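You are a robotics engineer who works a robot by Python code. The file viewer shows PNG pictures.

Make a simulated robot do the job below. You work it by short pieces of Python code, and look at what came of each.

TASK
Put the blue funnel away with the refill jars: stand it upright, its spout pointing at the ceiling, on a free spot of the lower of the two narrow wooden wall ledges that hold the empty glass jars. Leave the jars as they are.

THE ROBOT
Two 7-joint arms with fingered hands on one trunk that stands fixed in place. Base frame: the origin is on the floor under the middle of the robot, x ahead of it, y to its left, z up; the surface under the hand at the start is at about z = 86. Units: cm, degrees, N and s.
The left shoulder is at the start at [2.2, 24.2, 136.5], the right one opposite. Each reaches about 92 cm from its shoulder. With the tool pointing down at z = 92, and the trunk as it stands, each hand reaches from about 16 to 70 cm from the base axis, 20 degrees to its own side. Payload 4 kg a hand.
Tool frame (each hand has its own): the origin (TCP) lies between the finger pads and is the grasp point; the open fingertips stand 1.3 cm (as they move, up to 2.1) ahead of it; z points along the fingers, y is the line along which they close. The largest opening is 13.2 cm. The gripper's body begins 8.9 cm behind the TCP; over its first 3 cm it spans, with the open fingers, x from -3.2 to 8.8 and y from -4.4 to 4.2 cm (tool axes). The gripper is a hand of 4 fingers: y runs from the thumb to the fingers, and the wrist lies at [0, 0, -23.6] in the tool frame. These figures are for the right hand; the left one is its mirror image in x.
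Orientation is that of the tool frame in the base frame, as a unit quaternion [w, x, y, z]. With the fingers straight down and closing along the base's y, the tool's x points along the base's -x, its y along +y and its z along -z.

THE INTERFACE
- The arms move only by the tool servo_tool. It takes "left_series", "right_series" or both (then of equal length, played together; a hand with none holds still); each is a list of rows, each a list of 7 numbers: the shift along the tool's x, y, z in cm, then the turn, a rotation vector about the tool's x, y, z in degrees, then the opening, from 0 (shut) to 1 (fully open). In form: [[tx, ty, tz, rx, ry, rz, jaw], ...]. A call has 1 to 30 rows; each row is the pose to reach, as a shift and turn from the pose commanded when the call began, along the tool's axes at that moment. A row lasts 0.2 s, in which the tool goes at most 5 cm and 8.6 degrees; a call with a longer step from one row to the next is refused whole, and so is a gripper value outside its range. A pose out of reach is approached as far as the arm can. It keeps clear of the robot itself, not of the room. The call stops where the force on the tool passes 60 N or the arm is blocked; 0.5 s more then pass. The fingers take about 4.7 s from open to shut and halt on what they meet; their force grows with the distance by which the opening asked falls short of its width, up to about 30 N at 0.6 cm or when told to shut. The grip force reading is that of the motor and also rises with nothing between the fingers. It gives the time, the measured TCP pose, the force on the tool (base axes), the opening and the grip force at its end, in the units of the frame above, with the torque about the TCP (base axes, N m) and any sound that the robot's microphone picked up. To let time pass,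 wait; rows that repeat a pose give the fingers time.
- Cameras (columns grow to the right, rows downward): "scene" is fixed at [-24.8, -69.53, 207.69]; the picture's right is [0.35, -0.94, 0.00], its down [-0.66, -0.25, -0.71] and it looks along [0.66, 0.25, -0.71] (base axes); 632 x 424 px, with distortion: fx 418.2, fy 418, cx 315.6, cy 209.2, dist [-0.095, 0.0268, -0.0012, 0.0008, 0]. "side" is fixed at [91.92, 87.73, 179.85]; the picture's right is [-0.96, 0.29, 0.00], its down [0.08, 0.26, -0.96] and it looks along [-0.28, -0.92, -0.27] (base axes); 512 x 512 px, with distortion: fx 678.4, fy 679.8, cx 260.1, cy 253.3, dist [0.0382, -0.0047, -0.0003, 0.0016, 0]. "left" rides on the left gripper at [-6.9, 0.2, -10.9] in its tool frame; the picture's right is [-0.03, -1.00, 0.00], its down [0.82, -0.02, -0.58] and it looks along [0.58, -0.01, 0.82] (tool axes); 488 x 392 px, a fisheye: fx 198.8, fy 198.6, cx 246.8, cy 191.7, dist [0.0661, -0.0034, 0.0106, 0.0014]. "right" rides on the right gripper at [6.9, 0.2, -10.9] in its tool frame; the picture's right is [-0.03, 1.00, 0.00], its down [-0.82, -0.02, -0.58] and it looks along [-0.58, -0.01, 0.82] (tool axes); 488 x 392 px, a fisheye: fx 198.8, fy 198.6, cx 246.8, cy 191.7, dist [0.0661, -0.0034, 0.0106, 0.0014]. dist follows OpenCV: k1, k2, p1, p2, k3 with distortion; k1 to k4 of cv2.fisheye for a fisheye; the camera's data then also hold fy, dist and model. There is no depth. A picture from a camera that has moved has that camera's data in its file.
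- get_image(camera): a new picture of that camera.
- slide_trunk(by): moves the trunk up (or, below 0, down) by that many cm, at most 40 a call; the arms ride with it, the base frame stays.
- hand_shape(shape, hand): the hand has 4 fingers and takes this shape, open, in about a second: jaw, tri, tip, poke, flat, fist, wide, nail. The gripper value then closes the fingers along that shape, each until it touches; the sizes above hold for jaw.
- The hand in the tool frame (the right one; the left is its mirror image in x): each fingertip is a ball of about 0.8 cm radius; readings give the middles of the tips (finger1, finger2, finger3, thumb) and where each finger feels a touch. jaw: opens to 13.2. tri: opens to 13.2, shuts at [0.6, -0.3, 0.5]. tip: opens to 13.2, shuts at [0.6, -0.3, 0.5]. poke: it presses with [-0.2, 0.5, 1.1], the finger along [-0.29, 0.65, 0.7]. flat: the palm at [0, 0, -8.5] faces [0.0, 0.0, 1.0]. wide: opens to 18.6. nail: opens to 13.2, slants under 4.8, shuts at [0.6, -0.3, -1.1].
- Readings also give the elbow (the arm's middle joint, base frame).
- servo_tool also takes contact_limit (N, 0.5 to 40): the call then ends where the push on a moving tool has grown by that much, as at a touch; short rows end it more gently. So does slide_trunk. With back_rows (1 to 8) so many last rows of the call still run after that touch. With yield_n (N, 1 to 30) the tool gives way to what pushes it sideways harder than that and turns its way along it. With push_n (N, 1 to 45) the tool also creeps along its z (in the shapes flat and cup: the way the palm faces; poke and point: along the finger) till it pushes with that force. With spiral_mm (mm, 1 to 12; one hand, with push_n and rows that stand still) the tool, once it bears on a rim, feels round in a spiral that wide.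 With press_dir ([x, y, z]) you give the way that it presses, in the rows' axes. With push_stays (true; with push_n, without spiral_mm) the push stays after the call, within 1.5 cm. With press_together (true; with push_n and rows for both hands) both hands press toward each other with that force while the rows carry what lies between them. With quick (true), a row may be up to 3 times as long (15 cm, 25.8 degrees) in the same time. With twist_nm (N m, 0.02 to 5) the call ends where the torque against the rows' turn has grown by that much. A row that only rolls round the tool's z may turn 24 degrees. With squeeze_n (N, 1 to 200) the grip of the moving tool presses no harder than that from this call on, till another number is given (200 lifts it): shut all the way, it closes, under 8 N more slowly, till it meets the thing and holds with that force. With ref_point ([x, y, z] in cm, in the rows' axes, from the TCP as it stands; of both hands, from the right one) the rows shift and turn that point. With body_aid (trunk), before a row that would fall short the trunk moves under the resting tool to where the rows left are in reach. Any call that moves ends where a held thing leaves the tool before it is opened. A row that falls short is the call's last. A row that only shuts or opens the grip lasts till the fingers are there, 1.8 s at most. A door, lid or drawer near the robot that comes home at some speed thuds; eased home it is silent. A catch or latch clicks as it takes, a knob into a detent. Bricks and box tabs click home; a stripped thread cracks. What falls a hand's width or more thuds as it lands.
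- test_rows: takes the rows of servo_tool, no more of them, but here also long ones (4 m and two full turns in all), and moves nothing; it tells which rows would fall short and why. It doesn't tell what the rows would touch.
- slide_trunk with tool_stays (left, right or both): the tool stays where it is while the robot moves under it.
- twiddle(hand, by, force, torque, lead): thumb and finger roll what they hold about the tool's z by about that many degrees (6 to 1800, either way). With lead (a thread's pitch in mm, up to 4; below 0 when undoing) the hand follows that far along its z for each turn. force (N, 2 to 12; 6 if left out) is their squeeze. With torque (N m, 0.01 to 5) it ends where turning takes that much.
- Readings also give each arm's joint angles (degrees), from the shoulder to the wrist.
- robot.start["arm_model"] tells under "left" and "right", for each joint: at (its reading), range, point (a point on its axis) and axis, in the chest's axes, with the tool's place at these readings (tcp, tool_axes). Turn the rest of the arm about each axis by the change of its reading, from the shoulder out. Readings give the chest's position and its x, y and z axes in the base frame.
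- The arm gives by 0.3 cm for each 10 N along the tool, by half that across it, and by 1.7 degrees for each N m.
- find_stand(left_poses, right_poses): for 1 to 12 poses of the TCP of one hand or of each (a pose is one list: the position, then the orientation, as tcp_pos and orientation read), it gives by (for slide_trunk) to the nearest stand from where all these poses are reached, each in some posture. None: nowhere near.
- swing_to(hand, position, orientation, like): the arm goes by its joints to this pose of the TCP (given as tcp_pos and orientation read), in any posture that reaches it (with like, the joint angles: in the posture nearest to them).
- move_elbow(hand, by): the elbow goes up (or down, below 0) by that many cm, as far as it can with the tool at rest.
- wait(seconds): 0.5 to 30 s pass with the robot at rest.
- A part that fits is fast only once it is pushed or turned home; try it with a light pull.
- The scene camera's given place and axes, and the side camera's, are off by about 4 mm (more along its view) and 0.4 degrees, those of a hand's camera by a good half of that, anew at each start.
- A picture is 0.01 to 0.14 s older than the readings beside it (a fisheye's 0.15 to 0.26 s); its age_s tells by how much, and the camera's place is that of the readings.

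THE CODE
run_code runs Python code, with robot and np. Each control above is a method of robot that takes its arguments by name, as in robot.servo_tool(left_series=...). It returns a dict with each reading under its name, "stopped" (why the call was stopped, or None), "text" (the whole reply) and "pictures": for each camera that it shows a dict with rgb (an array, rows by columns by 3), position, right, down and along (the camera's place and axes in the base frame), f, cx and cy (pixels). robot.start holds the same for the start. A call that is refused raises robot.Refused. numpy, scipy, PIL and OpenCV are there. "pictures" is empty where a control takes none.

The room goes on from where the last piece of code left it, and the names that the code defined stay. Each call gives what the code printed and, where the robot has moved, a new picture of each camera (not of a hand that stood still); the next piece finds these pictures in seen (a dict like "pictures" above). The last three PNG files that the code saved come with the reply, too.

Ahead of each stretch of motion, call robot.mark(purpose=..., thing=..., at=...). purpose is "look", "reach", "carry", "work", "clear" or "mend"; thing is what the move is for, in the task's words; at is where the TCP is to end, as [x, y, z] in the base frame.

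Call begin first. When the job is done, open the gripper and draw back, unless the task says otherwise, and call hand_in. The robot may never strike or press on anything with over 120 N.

Request:
begin()

```text
The code runs in /workdir/runs/start0.
time: 0.0
left_tcp_pos: [32.58, -1.94, 161.59]
left_orientation: [-0.001, 0.0, 1.0, -0.001]
left_force: [0.7, -0.6, -0.5]
left_wrist_torque: [0.0, 0.03, 0.0]
left_opening: 13.2
left_gripper_force: 0.0
left_shape: jaw
left_fingertips: [[-1.89, 7.47, 0.51], [1.77, 7.38, 0.53], [1.86, -7.43, 0.49], [-1.78, -7.47, 0.51]]
left_joint angles: [158.2, 0.3, -109.9, 55.2, -23.3, 115.3, -31.8]
left_elbow: [16.76, 21.57, 168.72]
right_tcp_pos: [28.79, -37.31, 153.8]
right_orientation: [0.0, 0.001, 1.0, 0.001]
right_force: [-0.2, -0.3, 0.2]
right_wrist_torque: [0.02, -0.02, 0.02]
right_opening: 13.19
right_gripper_force: 0.1
right_shape: jaw
right_fingertips: [[1.74, 7.38, 0.45], [-1.85, 7.37, 0.53], [-1.82, -7.36, 0.53], [1.72, -7.45, 0.48]]
right_joint angles: [11.7, 142.5, 18.0, 94.7, -32.2, 107.7, 108.1]
right_elbow: [-0.59, -44.83, 165.24]
trunk travel left (down, up): [-59.1, 16.5]
chest position: [0.26, -0.03, 136.46]
chest axes: [[1.0, -0.0002, -0.0083], [0.0002, 1.0, 0.0001], [0.0083, -0.0001, 1.0]]
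at 0 s; pictures: scene, right, left, side
```

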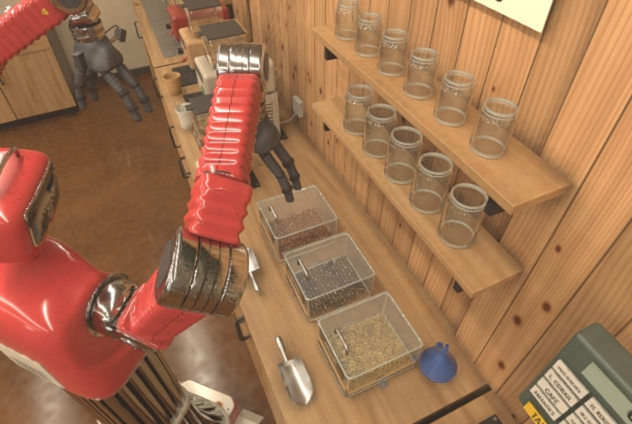

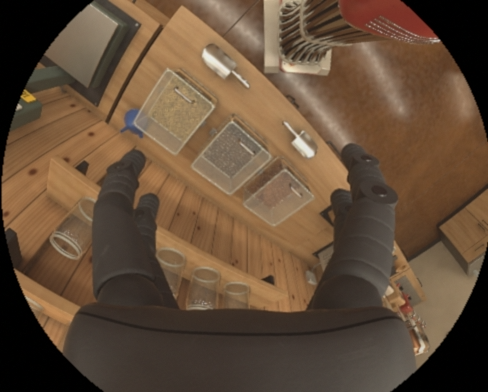

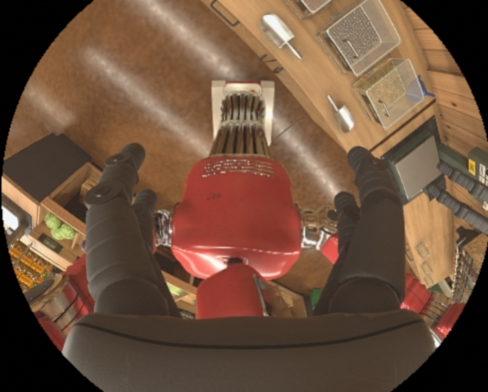

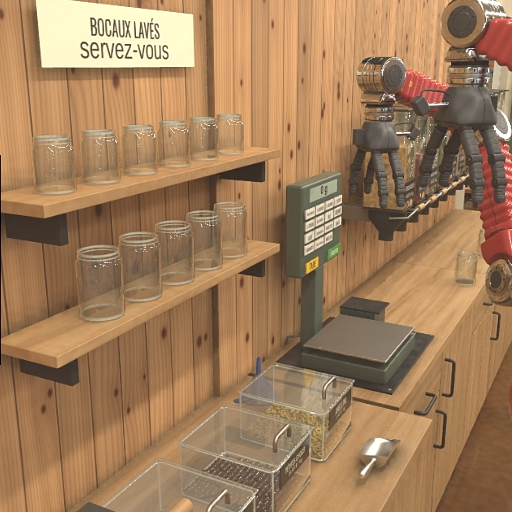

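```python
import cv2, numpy as np
from PIL import Image
print(robot.start.keys())
P=robot.start['pictures']
for k,v in P.items():
    print(k,{a:(b if a!='rgb' else b.shape) for a,b in v.items()})
print(robot.start['arm_model'])
def crop(p,box,s,name):
    im=Image.fromarray(p['rgb']).crop(box); im=im.resize((im.width*s,im.height*s),Image.BICUBIC); im.save(name)
crop(P['scene'],(300,0,632,424),3,'a.png')
crop(P['side'],(0,100,512,512),3,'b.png')
crop(P['right'],(0,0,488,392),3,'c.png')
```

```text
dict_keys(['stopped', 'text', 'time', 'left_tcp_pos', 'left_orientation', 'left_force', 'left_wrist_torque', 'left_opening', 'left_gripper_force', 'left_shape', 'left_fingertips', 'left_joint angles', 'left_elbow', 'right_tcp_pos', 'right_orientation', 'right_force', 'right_wrist_torque', 'right_opening', 'right_gripper_force', 'right_shape', 'right_fingertips', 'right_joint angles', 'right_elbow', 'trunk travel left (down, up)', 'chest position', 'chest axes', 'pictures', 'arm_model'])
scene {'position': array([-24.8 , -69.53, 207.69]), 'right': array([ 0.3543, -0.9351,  0.    ]), 'down': array([-0.6601, -0.2501, -0.7083]), 'along': array([ 0.6624,  0.251 , -0.7059]), 'f': 418.2, 'cx': 315.6, 'cy': 209.2, 'fy': 418.0, 'dist': array([-0.095 ,  0.0268, -0.0012,  0.0008,  0.    ]), 'model': 'radial', 'age_s': 0.114, 'rgb': (424, 632, 3)}
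right {'position': array([ 21.98, -37.11, 164.68]), 'right': array([ 0.0264,  0.9996, -0.0015]), 'down': array([ 0.816 , -0.0208,  0.5777]), 'along': array([ 0.5774, -0.0164, -0.8163]), 'f': 198.8, 'cx': 246.8, 'cy': 191.7, 'fy': 198.6, 'dist': array([ 0.0661, -0.0034,  0.0106,  0.0014]), 'model': 'fisheye', 'age_s': 0.184, 'rgb': (392, 488, 3)}
left {'position': array([ 39.54,  -1.66, 172.57]), 'right': array([ 2.590e-02, -9.997e-01,  7.000e-04]), 'down': array([-0.8171, -0.0207,  0.576 ]), 'along': array([-0.5758, -0.0155, -0.8175]), 'f': 198.8, 'cx': 246.8, 'cy': 191.7, 'fy': 198.6, 'dist': array([ 0.0661, -0.0034,  0.0106,  0.0014]), 'model': 'fisheye', 'age_s': 0.173, 'rgb': (392, 488, 3)}
side {'position': array([ 91.92,  87.73, 179.85]), 'right': array([-0.9563,  0.2925,  0.    ]), 'down': array([ 0.0787,  0.2572, -0.9632]), 'along': array([-0.2817, -0.921 , -0.269 ]), 'f': 678.4, 'cx': 260.1, 'cy': 253.3, 'fy': 679.8, 'dist': array([ 0.0382, -0.0047, -0.0003,  0.0016,  0.    ]), 'model': 'radial', 'age_s': 0.095, 'rgb': (512, 512, 3)}
{'left': {'at': [158.22, 0.34, -109.87, 55.17, -23.32, 115.26, -31.79], 'range': [[-66.0, 170.0], [-23.0, 147.0], [-147.0, 147.0], [2.0, 144.0], [-164.0, 164.0], [-115.0, 115.0], [-172.0, 172.0]], 'point': [[1.94, 17.05, 0.15], [1.94, 24.25, 0.15], [5.87, 24.31, 10.0], [16.03, 21.56, 32.62], [21.34, 15.2, 39.69], [31.83, -1.85, 49.26], [31.88, -1.86, 43.76]], 'axis': [[0.0, -1.0, 0.0001], [-0.9288, 0.0, 0.3707], [-0.3707, -0.006, -0.9288], [0.8727, 0.3399, -0.3505], [-0.4726, 0.7685, -0.4314], [0.85, 0.5267, 0.0072], [-0.0089, 0.0007, 1.0]], 'slides': [False, False, False, False, False, False, False], 'tcp': [32.04, -1.87, 25.63], 'tool_axes': [[-1.0, 0.0, -0.0089], [0.0, 1.0, -0.0007], [0.0089, -0.0007, -1.0]]}, 'right': {'at': [11.75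, 142.48, 17.96, 94.7, -32.23, 107.7, 108.08], 'range': [[-66.0, 170.0], [-23.0, 147.0], [-147.0, 147.0], [2.0, 144.0], [-164.0, 164.0], [-115.0, 115.0], [-172.0, 172.0]], 'point': [[1.94, -17.04, 0.15], [1.94, -24.23, 0.15], [0.22, -30.69, 8.39], [-1.03, -45.01, 28.77], [8.14, -43.76, 34.52], [28.18, -37.24, 41.47], [28.24, -37.24, 35.97]], 'axis': [[0.0, -1.0, 0.0001], [-0.979, 0.0, -0.204], [-0.1618, -0.609, 0.7765], [-0.4201, 0.7545, 0.5043], [0.9032, 0.2937, 0.313], [-0.3084, 0.9513, -0.0027], [0.0098, 0.0003, -1.0]], 'slides': [False, False, False, False, False, False, False], 'tcp': [28.41, -37.23, 17.84], 'tool_axes': [[-0.9999, 0.002, -0.0098], [0.002, 1.0, 0.0003], [0.0098, 0.0003, -1.0]]}}
at 0 s; pictures: a.png, b.png, c.png
```

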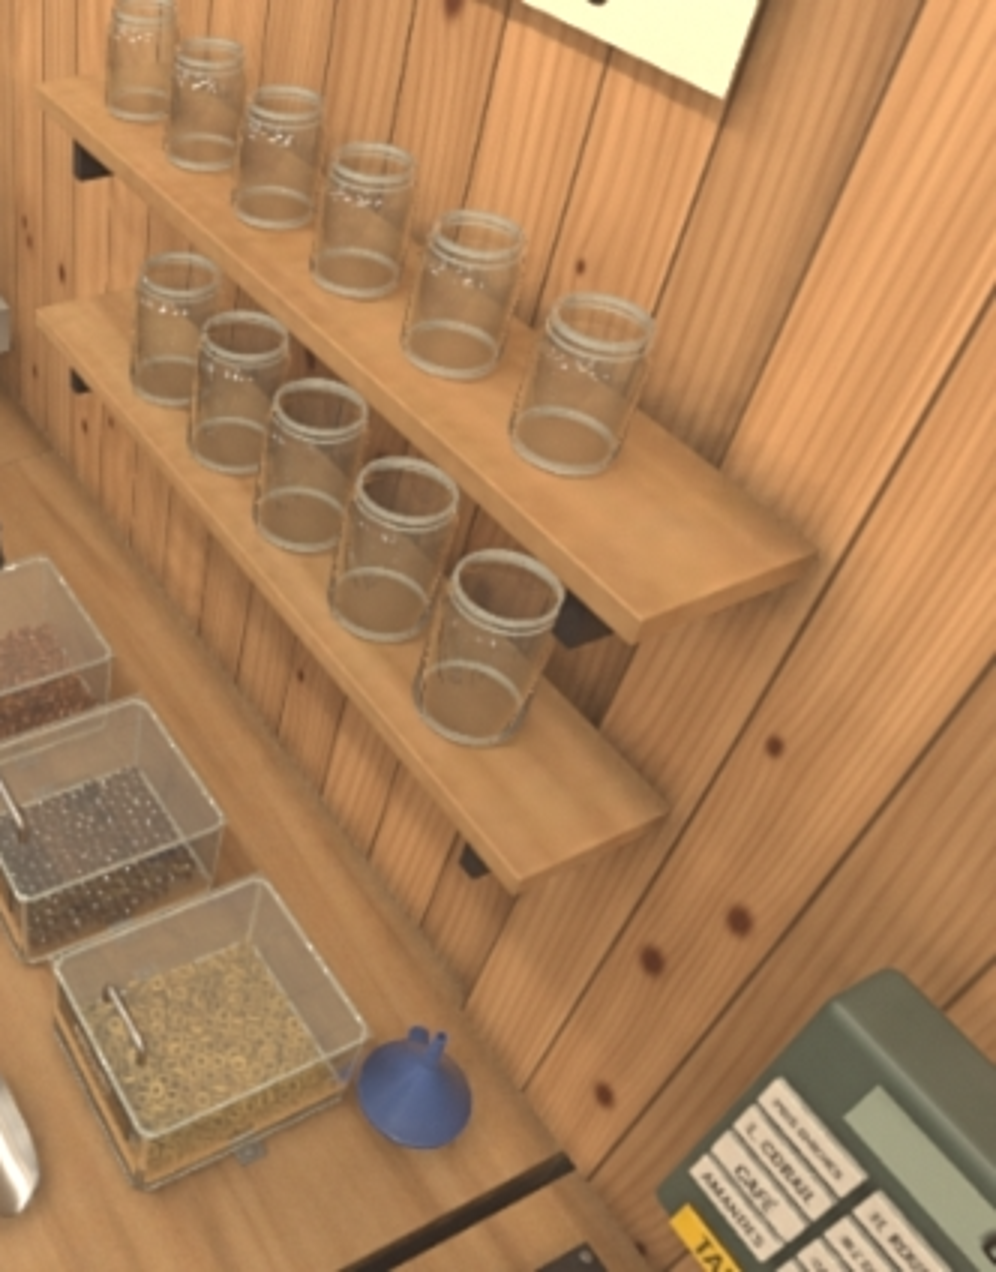

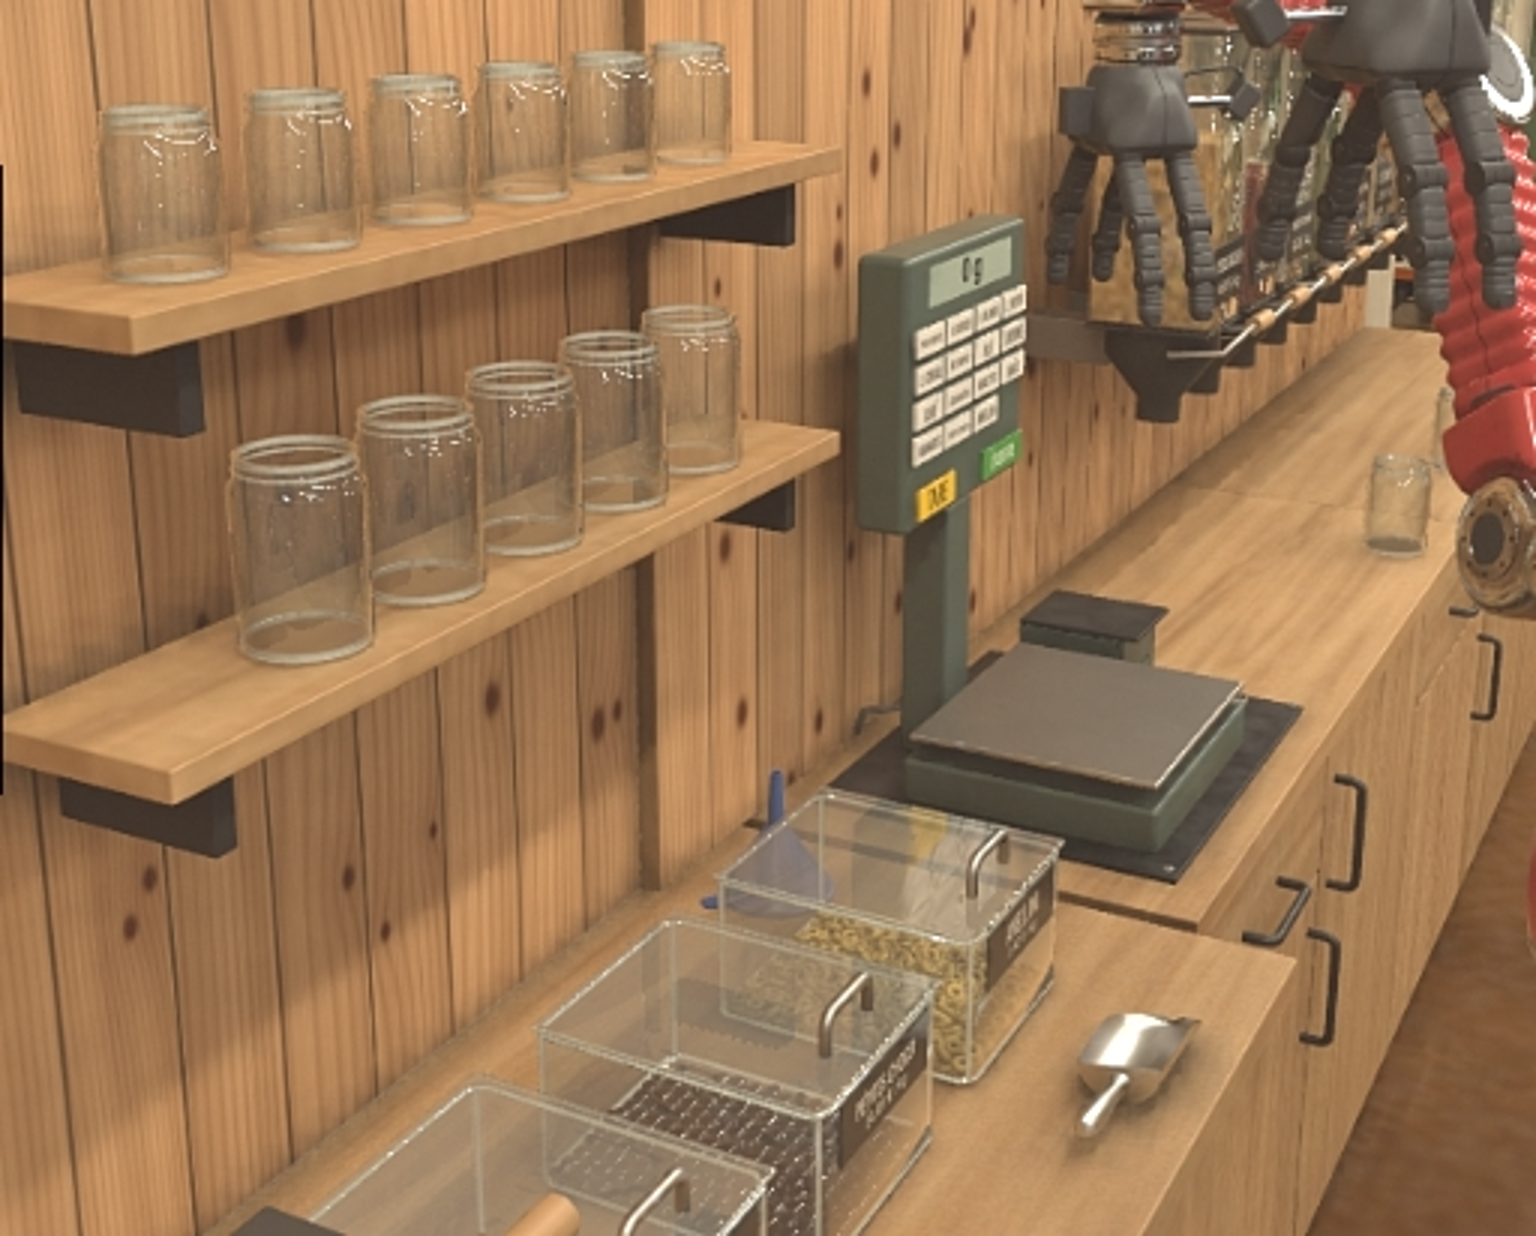

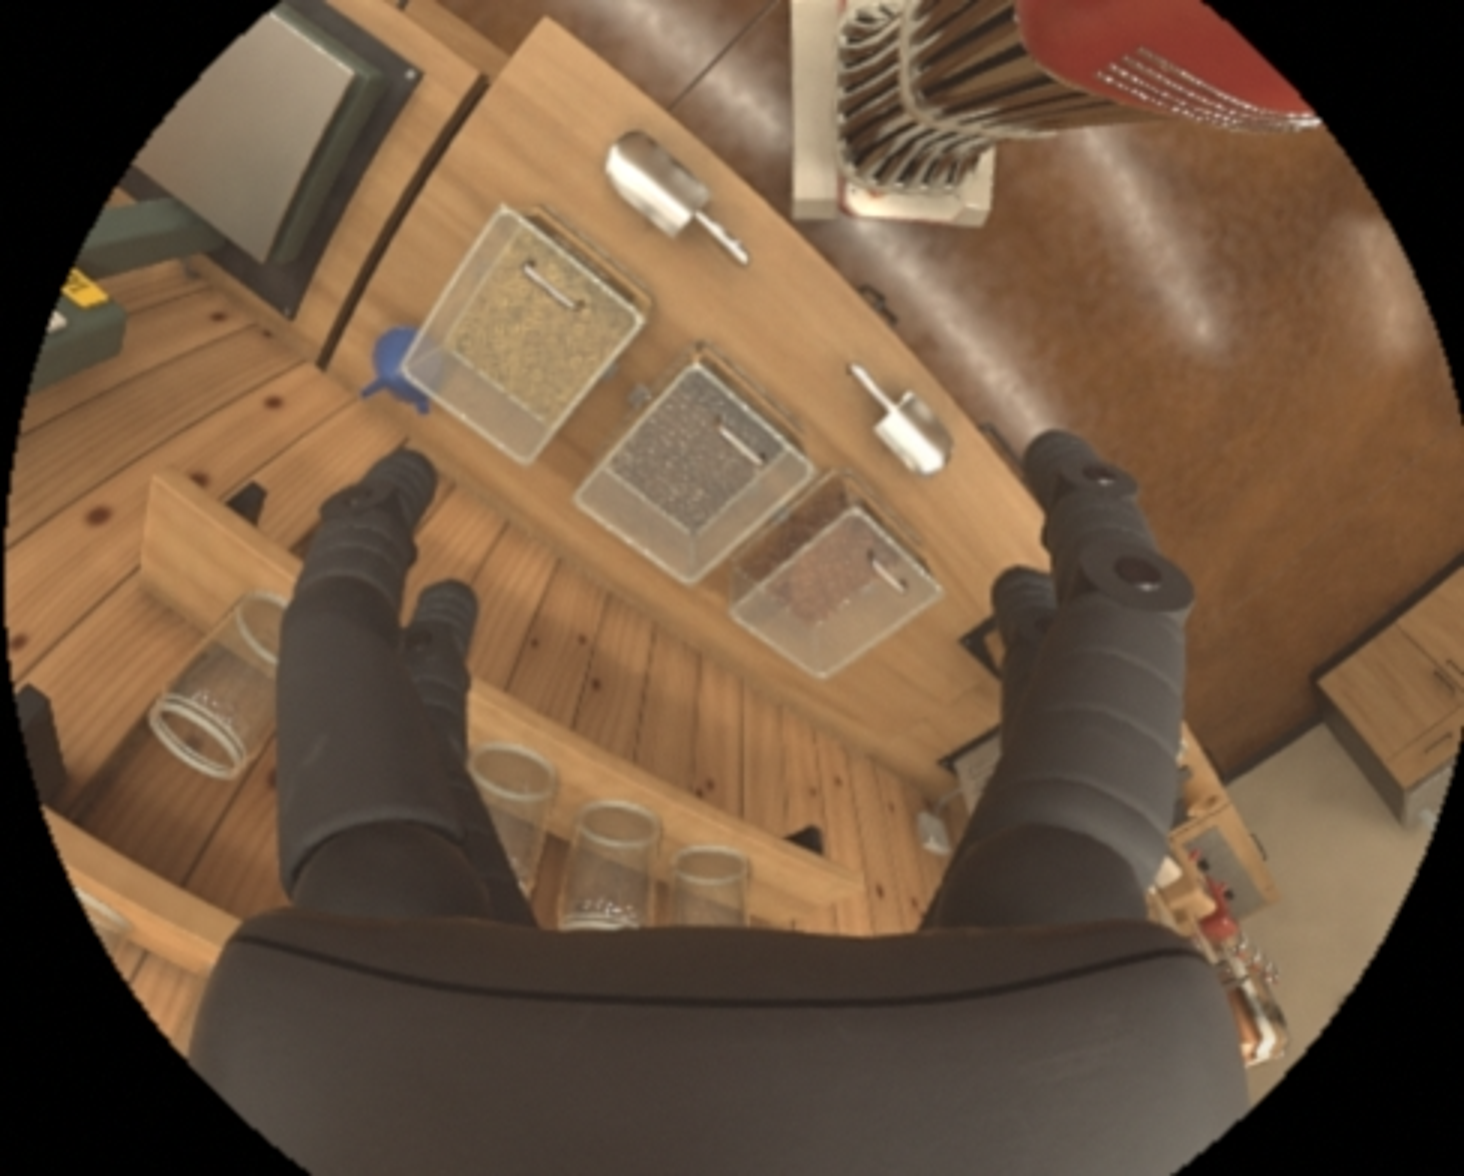

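```python
from PIL import ImageDraw
from scipy.spatial.transform import Rotation as Rot
from scipy.optimize import least_squares
def K(p): return np.array([[p['f'],0,p['cx']],[0,p['fy'],p['cy']],[0,0,1.]])
def Rc(p): return np.array([p['right'],p['down'],p['along']])
def ray(p,u,v):
    pt=np.array([[[u,v]]],float)
    if p['model']=='fisheye': n=cv2.fisheye.undistortPoints(pt,K(p),np.array(p['dist']))[0,0]
    else: n=cv2.undistortPoints(pt,K(p),np.array(p['dist']))[0,0]
    d=Rc(p).T@np.array([n[0],n[1],1]); return np.array(p['position']),d/np.linalg.norm(d)
def proj(p,X):
    X=np.atleast_2d(np.array(X,float)); c=(X-np.array(p['position']))@Rc(p).T
    if p['model']=='fisheye':
        r=np.hypot(c[:,0],c[:,1]); th=np.arctan2(r,c[:,2]); k=p['dist']
        td=th*(1+k[0]*th**2+k[1]*th**4+k[2]*th**6+k[3]*th**8)
        return np.c_[p['f']*td*c[:,0]/r+p['cx'],p['fy']*td*c[:,1]/r+p['cy']]
    return cv2.projectPoints(c.reshape(-1,1,3),np.zeros(3),np.zeros(3),K(p),np.array(p['dist']))[0].reshape(-1,2)
def tri(*obs):
    A=np.zeros((3,3));b=np.zeros(3)
    for p,u,v in obs:
        o,d=ray(p,u,v);M=np.eye(3)-np.outer(d,d);A+=M;b+=M@o
    X=np.linalg.solve(A,b)
    return X.round(2),[ (proj(p,X)[0]-[u,v]).round(1) for p,u,v in obs]
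def onz(p,u,v,z):
    o,d=ray(p,u,v); return (o+d*(z-o[2])/d[2]).round(2)
def avg(cam,n=6):
    ps=[robot.get_image(camera=cam)['pictures'][cam] for i in range(n)]
    q=dict(ps[-1]); q['rgb']=np.mean([x['rgb'].astype(float) for x in ps],0).round().astype(np.uint8); return q
def zoom(p,box,s,name=None,pts=None,step=10,lines=None):
    im=Image.fromarray(p['rgb']).crop(box); im=im.resize((im.width*s,im.height*s),Image.BICUBIC)
    d=ImageDraw.Draw(im)
    for u in range((box[0]//step+1)*step,box[2],step):
        x=(u-box[0]+.5)*s; d.line([(x,0),(x,8)],fill='yellow'); d.text((x-8,9),str(u),fill='yellow')
    for v in range((box[1]//step+1)*step,box[3],step):
        y=(v-box[1]+.5)*s; d.line([(0,y),(8,y)],fill='yellow'); d.text((10,y-5),str(v),fill='yellow')
    if pts is not None:
        for u,v in proj(p,pts):
            x=(u-box[0]+.5)*s;y=(v-box[1]+.5)*s; d.ellipse([x-1.5,y-1.5,x+1.5,y+1.5],fill='lime')
    if lines is not None:
        for L in lines:
            q=proj(p,L); d.line([((u-box[0]+.5)*s,(v-box[1]+.5)*s) for u,v in q],fill='lime')
    if name: im.save(name)
    return im
S0=avg('scene');D0=avg('side');R0=avg('right');L0=avg('left')
zoom(S0,(400,320,480,400),12,'a.png')
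zoom(D0,(220,340,300,420),12,'b.png')
zoom(R0,(100,90,170,160),14,'c.png')
```

```text
at 0 s; pictures: a.png, b.png, c.png
```

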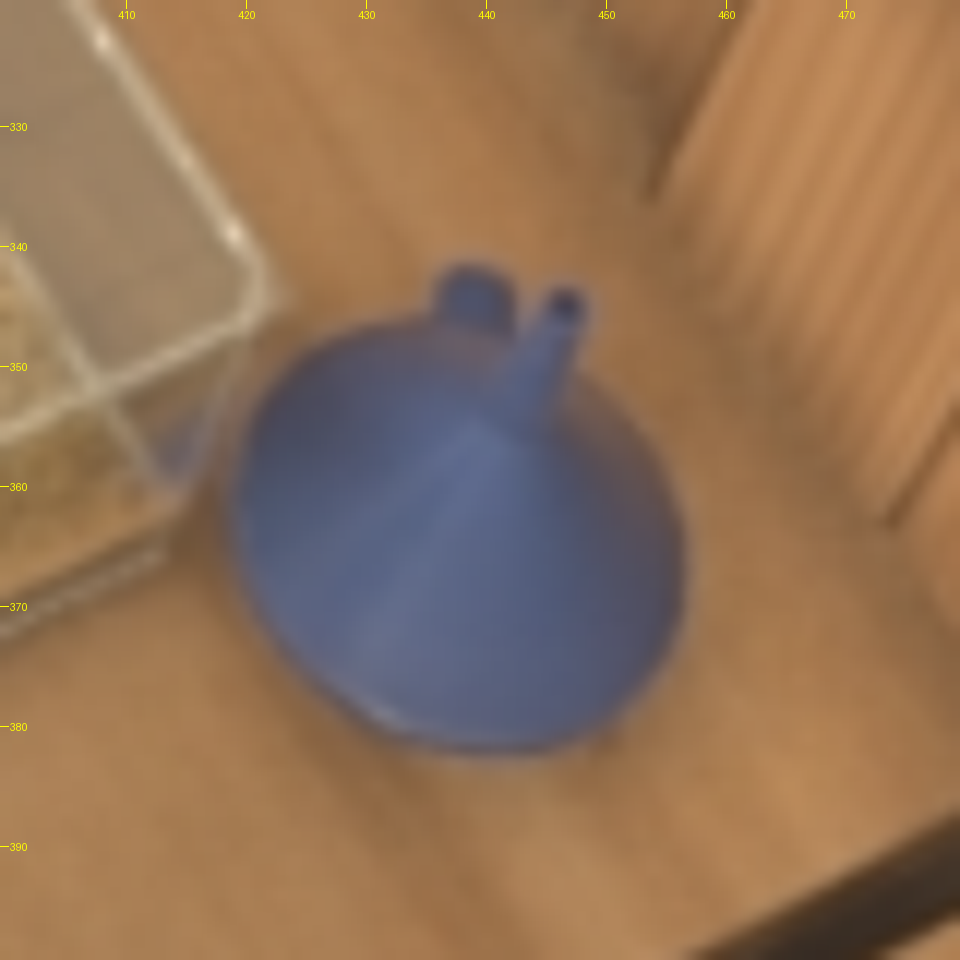

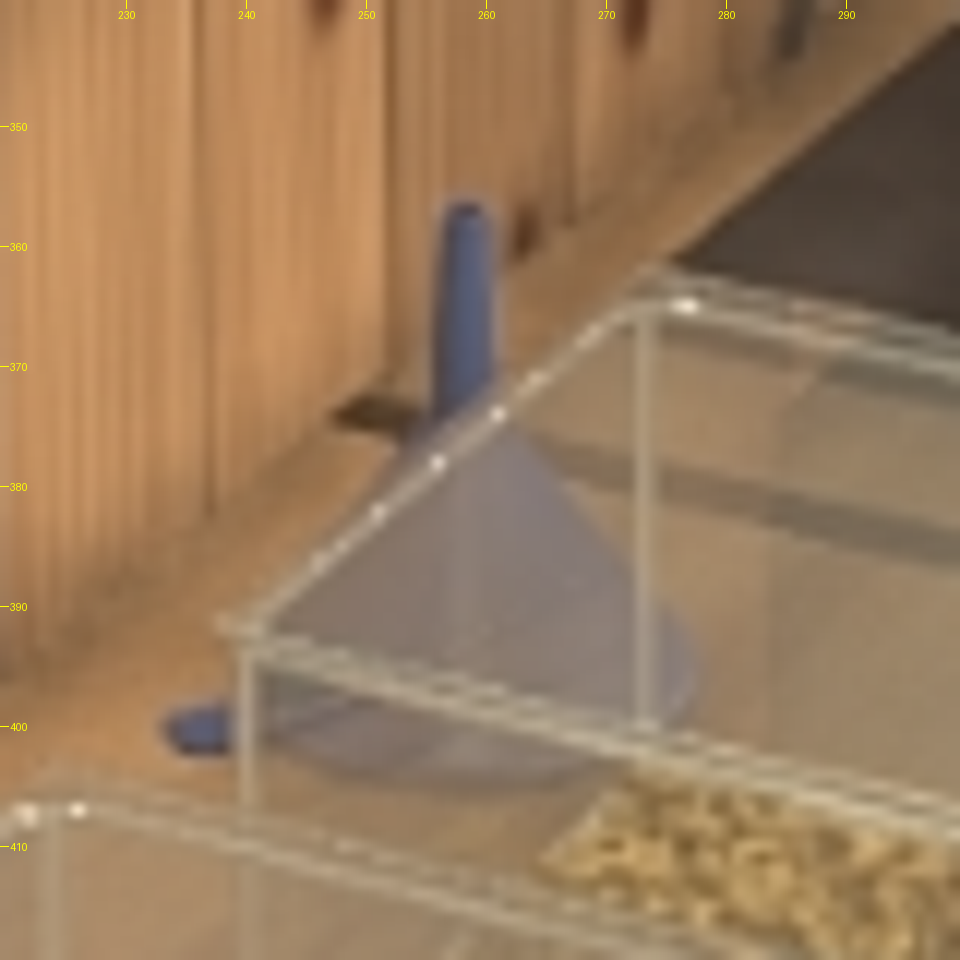

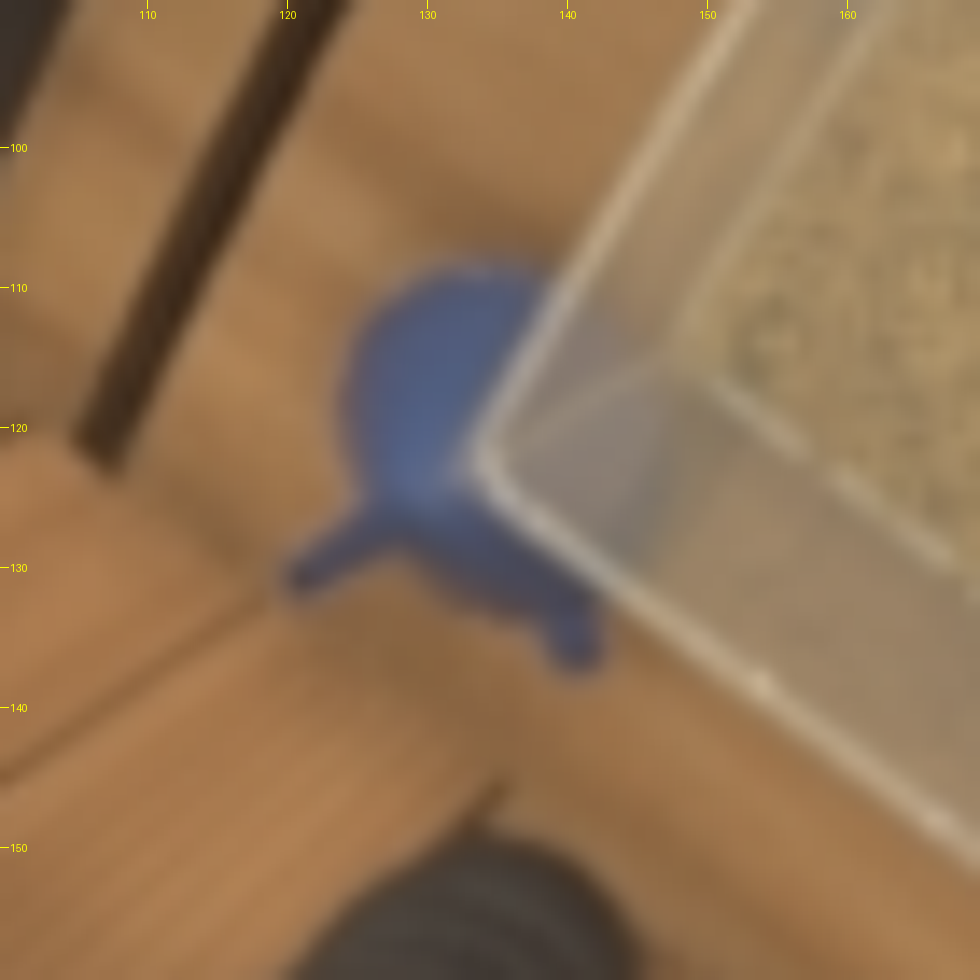

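```python
print('tip',tri((S0,446.5,344.8),(D0,258.3,356.8),(R0,120.7,131)))
print('tab',tri((S0,439,344),(D0,236.5,400.2),(R0,140.5,135.8)))
print('base',tri((S0,437.8,364.3),(D0,258,396.5),(R0,135.5,121)))
for uv in [(418.6,361),(457,367),(440,382.6),(434,345.7)]: print(onz(S0,*uv,86.3))
zoom(S0,(420,80,600,320),5,'a.png')
zoom(D0,(190,100,350,300),6,'b.png')
zoom(R0,(0,120,170,340),5,'c.png')
```

```text
tip (array([ 39.61, -84.77,  98.78]), [array([0.6, 0.5]), array([ 0.3, -0.4]), array([0.7, 0.3])])
tab (array([ 46.36, -84.23,  86.36]), [array([0.6, 0.6]), array([ 0.4, -0.5]), array([0.7, 0.4])])
base (array([ 39.58, -85.05,  86.1 ]), [array([0.5, 0.8]), array([ 0.5, -0.5]), array([0.7, 0.6])])
[ 38.75 -79.07  86.3 ]
[ 40.78 -90.53  86.3 ]
[ 34.18 -86.45  86.3 ]
[ 45.45 -82.63  86.3 ]
at 0 s; pictures: a.png, b.png, c.png
```

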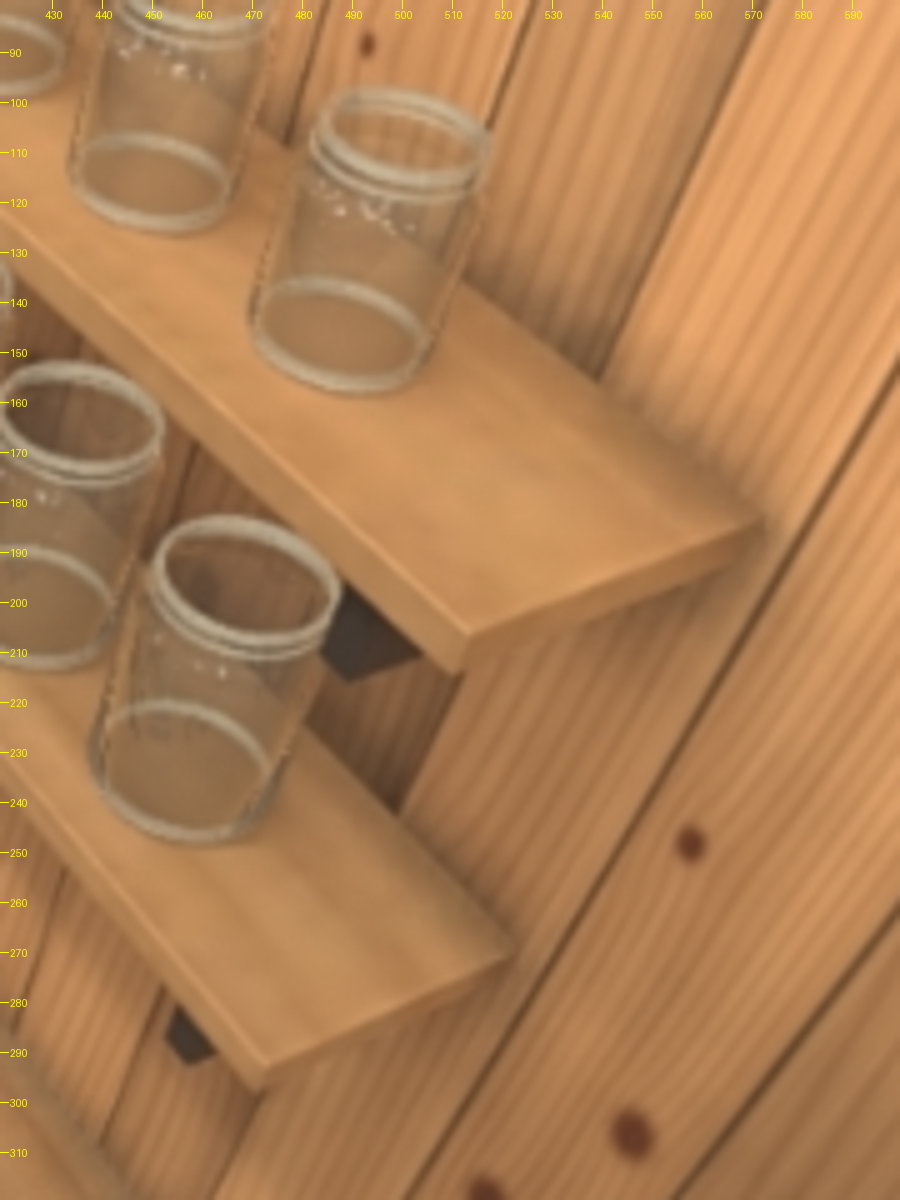

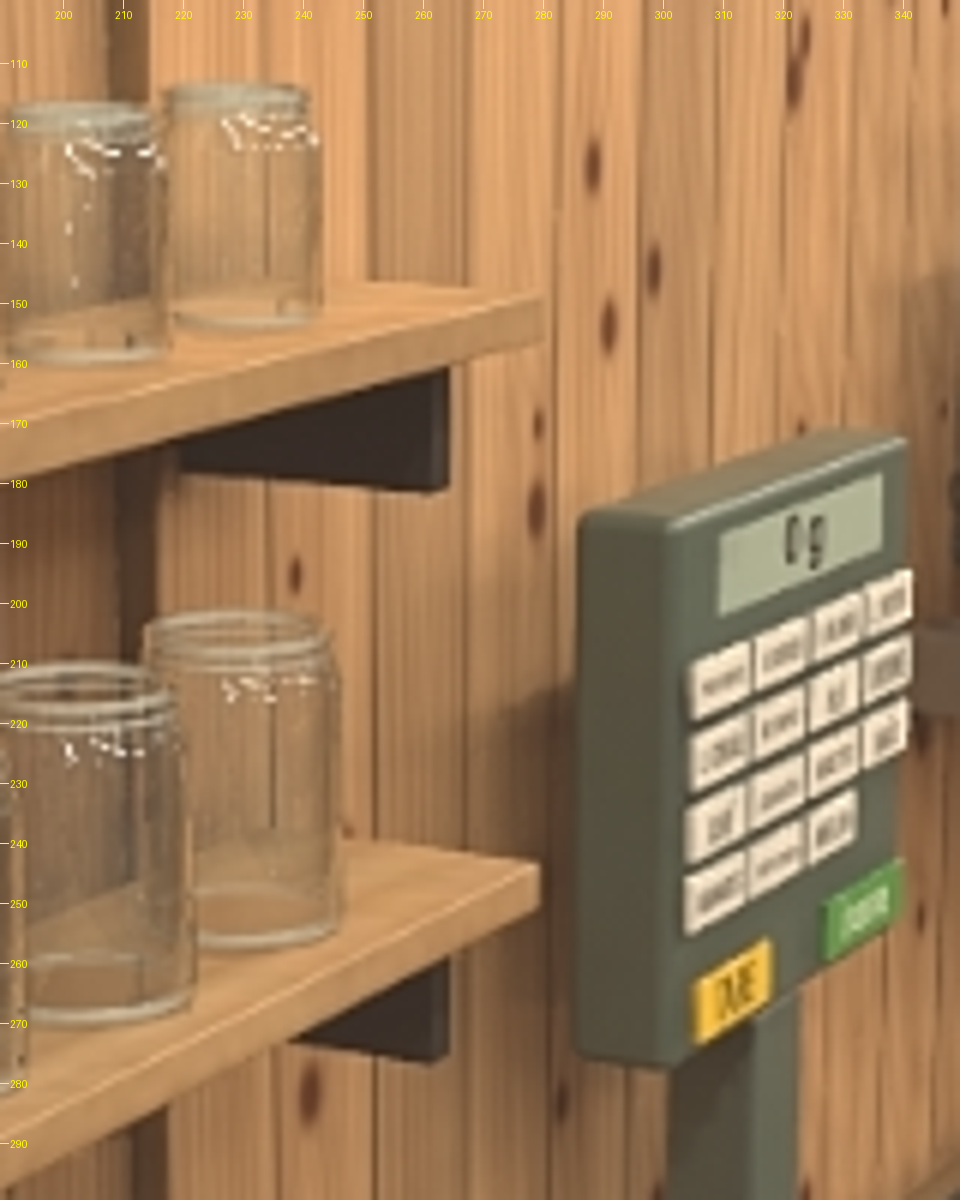

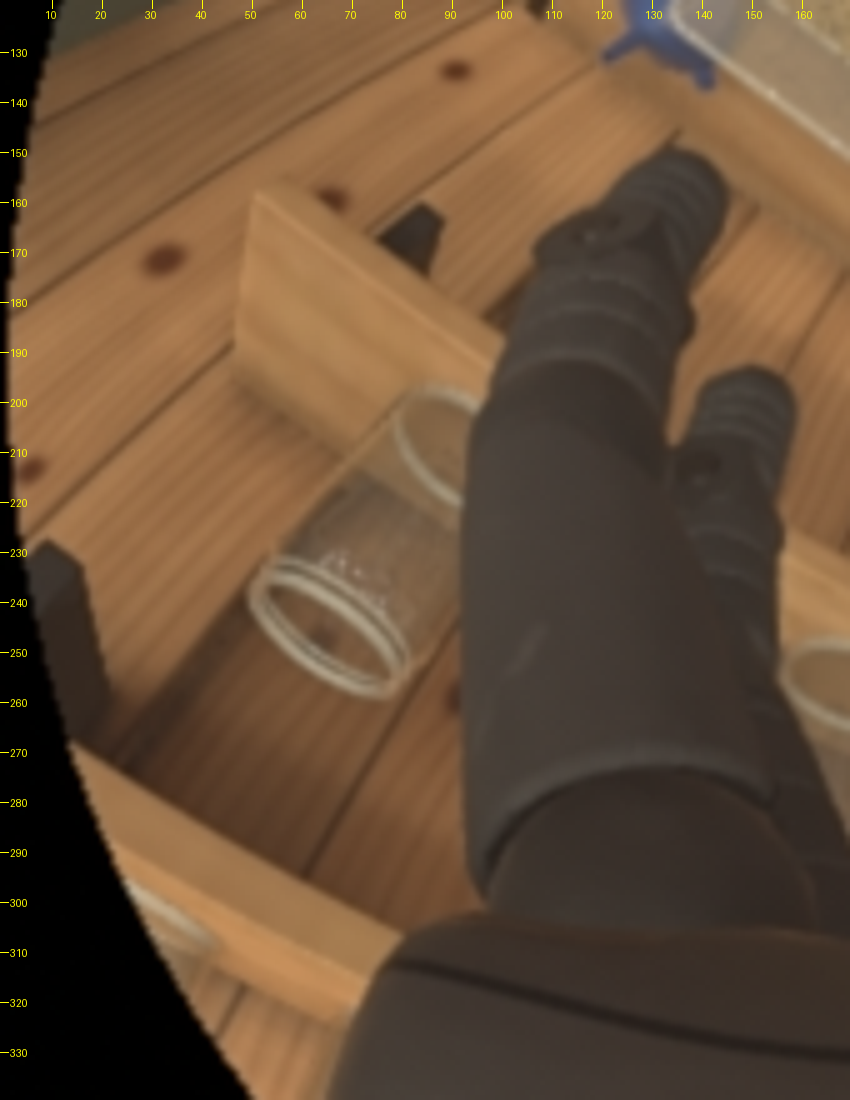

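```python
A=tri((S0,471.8,293.5),(D0,279.3,243.5),(R0,51,158));print('low front right',A)
print('low back right',tri((S0,522,270),(R0,46.5,194)), onz(S0,522,270,A[0][2]))
U=tri((S0,513.5,206),(D0,279.8,149));print('up front right',U)
print('up front right bot',tri((S0,511,214.5),(D0,279.8,157)))
print('up back right',onz(S0,572,184,U[0][2]))
B=tri((S0,312.4,104),(D0,56.7,357));print('low front left',B)
print('up front left',tri((S0,312.4,28.5),(D0,44,205.5)))
print('jar5 base',tri((S0,456.5,234),(D0,230.5,252)))
print('jar5 top',tri((S0,468.7,195),(D0,229,205),(R0,65.5,246.5)))
print('brk up',tri((S0,489,215.7),(D0,264,180.7),(R0,9,227.5)))
zoom(S0,(280,0,420,160),6,'a.png')
zoom(D0,(0,180,170,400),5,'b.png')
zoom(S0,(300,280,632,424),4,'c.png')
```

```text
low front right (array([ 33.98, -83.4 , 132.22]), [array([ 0.5, -0.4]), array([ 0.2, -0. ]), array([ 0.4, -0.3])])
low back right (array([ 44.26, -93.6 , 132.26]), [array([ 0. , -0.1]), array([ 0. , -0.1])]) [ 44.27 -93.61 132.22]
up front right (array([ 34.22, -83.47, 158.16]), [array([-0.6,  0.8]), array([-0.4, -0.5])])
up front right bot (array([ 34.19, -83.67, 156.08]), [array([-0.8,  1.2]), array([-0.6, -0.7])])
up back right [ 44.6  -93.92 158.16]
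low front left (array([ 93.77, -23.43, 132.18]), [array([ 0. , -0.1]), array([0.1, 0.2])])
up front left (array([ 93.77, -23.5 , 158.25]), [array([-0.1,  0.4]), array([-0.5, -0.7])])
jar5 base (array([ 49.51, -77.72, 132.66]), [array([-0.4,  0.5]), array([-0.4, -0.4])])
jar5 top (array([ 49.75, -77.46, 145.09]), [array([-0.4,  1.1]), array([-0.2, -0.1]), array([-0.1,  1. ])])
brk up (array([ 39.17, -81.27, 150.28]), [array([-0.1,  0.5]), array([-0. , -0.3]), array([0.3, 0.2])])
at 0 s; pictures: a.png, b.png, c.png
```

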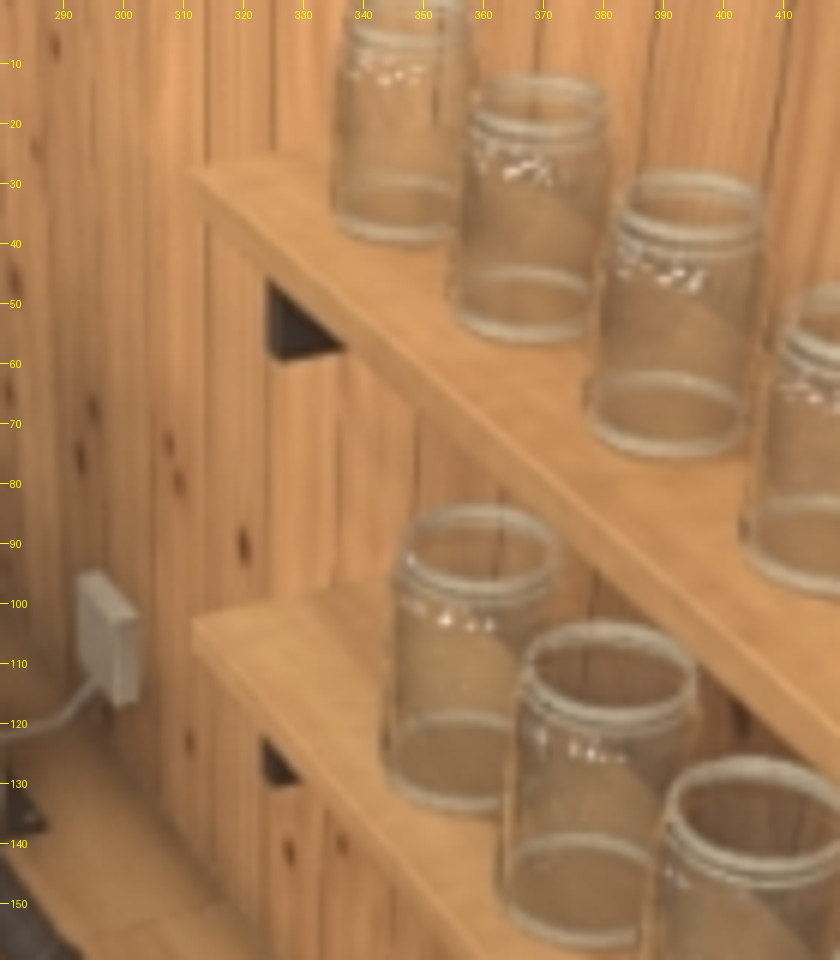

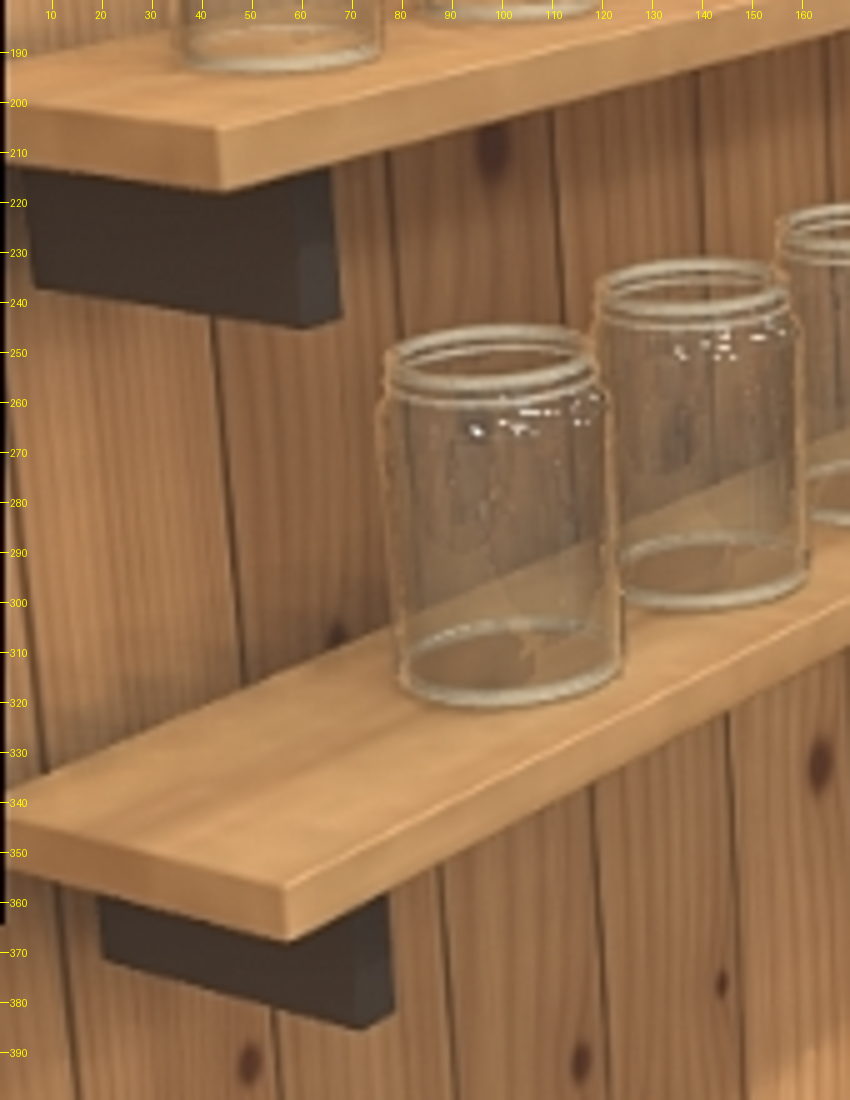

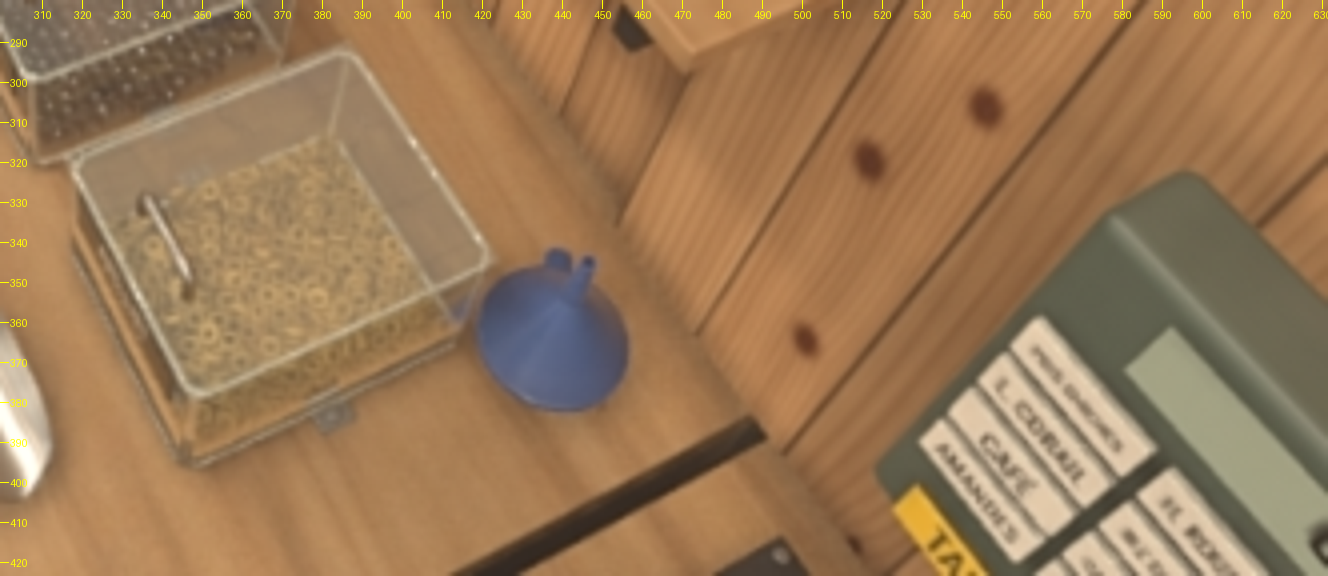

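```python
O=np.array([34.0,-83.4,0]);ea=np.array([59.79,59.97,0]);ea/=np.linalg.norm(ea);en=np.array([ea[1],-ea[0],0]);ez=np.array([0,0,1.])
def W(a,n,z): return O+a*ea+n*en+z*ez
def toW(X): X=np.array(X)-O; return np.stack([X@ea,X@en,X@ez],-1).round(2)
def T(name,*o):
    r=tri(*o); print(name,r[0],toW(r[0]),r[1])
T('funnel',(S0,446.5,344.8),(D0,258.3,356.8),(R0,120.7,131))
T('jar1 top',(S0,359.2,90.5),(D0,98,250.8))
T('jar1 base',(S0,357,126),(D0,101.7,311.5))
T('jar2 top',(S0,381,111.5),(D0,138.5,236.3))
T('jar5 top',(S0,468.7,195),(D0,229,205),(R0,65.5,246.5))
T('brk up left',(S0,326,59.5),(D0,68,243))
T('bin back right top',(S0,423,344),(D0,273,363),(R0,132.5,122))
T('bin front right top',(S0,348.5,379),(D0,354.5,380),(R0,168,68))
T('bin back left top',(S0,386.5,291),(D0,238,391.5),(R0,176,155))
T('scale top front left',(S0,577,333),(D0,301,186))
T('scale bot front left',(S0,519,397),(D0,301,277))
print('ledge back at left',toW(onz(D0,10,334,132.2)),toW(onz(D0,70,308,132.2)),toW(onz(S0,345,96,132.2)))
print('wall foot',toW(onz(S0,454,336,86.1)),toW(onz(S0,473.5,363,86.1)),toW(onz(S0,439,308,86.1)))
print('scale plate', toW(onz(R0,88,87,95)),toW(onz(R0,118,23,95)))
T('scale plate corner',(D0,386,362),(R0,118,23))
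def circ(c,r,n=40): t=np.linspace(0,2*np.pi,n); return np.array(c)+np.c_[r*np.cos(t),r*np.sin(t),0*t]
F=np.array([39.6,-84.9,86.1])
def funnel_lines(F): return [circ(F,5.75),circ(F+[0,0,7.4],.8),circ(F+[0,0,12.7],.55)]
zoom(S0,(400,320,480,400),8,'a.png',lines=funnel_lines(F))
zoom(D0,(220,340,300,420),8,'b.png',lines=funnel_lines(F))
zoom(D0,(330,0,512,220),5,'c.png')
```

```text
funnel [ 39.61 -84.77  98.78] [ 2.99  4.94 98.78] [array([0.6, 0.5]), array([ 0.3, -0.4]), array([0.7, 0.3])]
jar1 top [ 84.99 -41.75 145.33] [ 65.5    6.7  145.33] [array([-0.2,  0.5]), array([-0.5, -0.6])]
jar1 base [ 85.02 -41.93 132.84] [ 65.39   6.85 132.84] [array([-0.2,  0.3]), array([-0.4, -0.4])]
jar2 top [ 76.09 -50.71 145.31] [ 52.87   6.73 145.31] [array([-0.1,  0.2]), array([-0.2, -0.2])]
jar5 top [ 49.75 -77.46 145.09] [ 15.33   6.96 145.09] [array([-0.4,  1.1]), array([-0.2, -0.1]), array([-0.1,  1. ])]
brk up left [ 90.56 -29.14 150.51] [ 78.36   1.74 150.51] [array([-0.3,  0.6]), array([-0.7, -0.9])]
bin back right top [ 37.08 -78.38  99.31] [ 5.73 -1.36 99.31] [array([0.4, 1.1]), array([ 0.9, -0.4]), array([0.7, 1.3])]
bin front right top [ 20.34 -61.6   99.56] [  5.79 -25.07  99.56] [array([-0.3,  0.3]), array([-0.4, -0.2]), array([ 0.1, -0. ])]
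bin back left top [ 51.12 -64.23  99.36] [25.66 -1.41 99.36] [array([0.3, 0.2]), array([0.8, 0.4]), array([0.1, 0.6])]
scale top front left [ 22.04 -99.18 144.86] [-19.62   2.67 144.86] [array([ 0.2, -0.3]), array([0.1, 0.1])]
scale bot front left [ 21.73 -99.17 116.73] [-19.83   2.45 116.73] [array([-0.5,  0.5]), array([-0.4, -0.3])]
ledge back at left [ 81.05  14.83 132.2 ] [ 65.63  14.83 132.2 ] [ 84.81  12.68 132.2 ]
wall foot [ 8.72 15.48 86.1 ] [-1.39 15.35 86.1 ] [19.41 17.23 86.1 ]
scale plate [-19.61   0.78  95.  ] [-20.11 -25.79  95.  ]
scale plate corner [  1.26 -80.07  93.98] [-20.76 -25.54  93.98] [array([0.1, 0.1]), array([0. , 0.1])]
at 0 s; pictures: a.png, b.png, c.png
```

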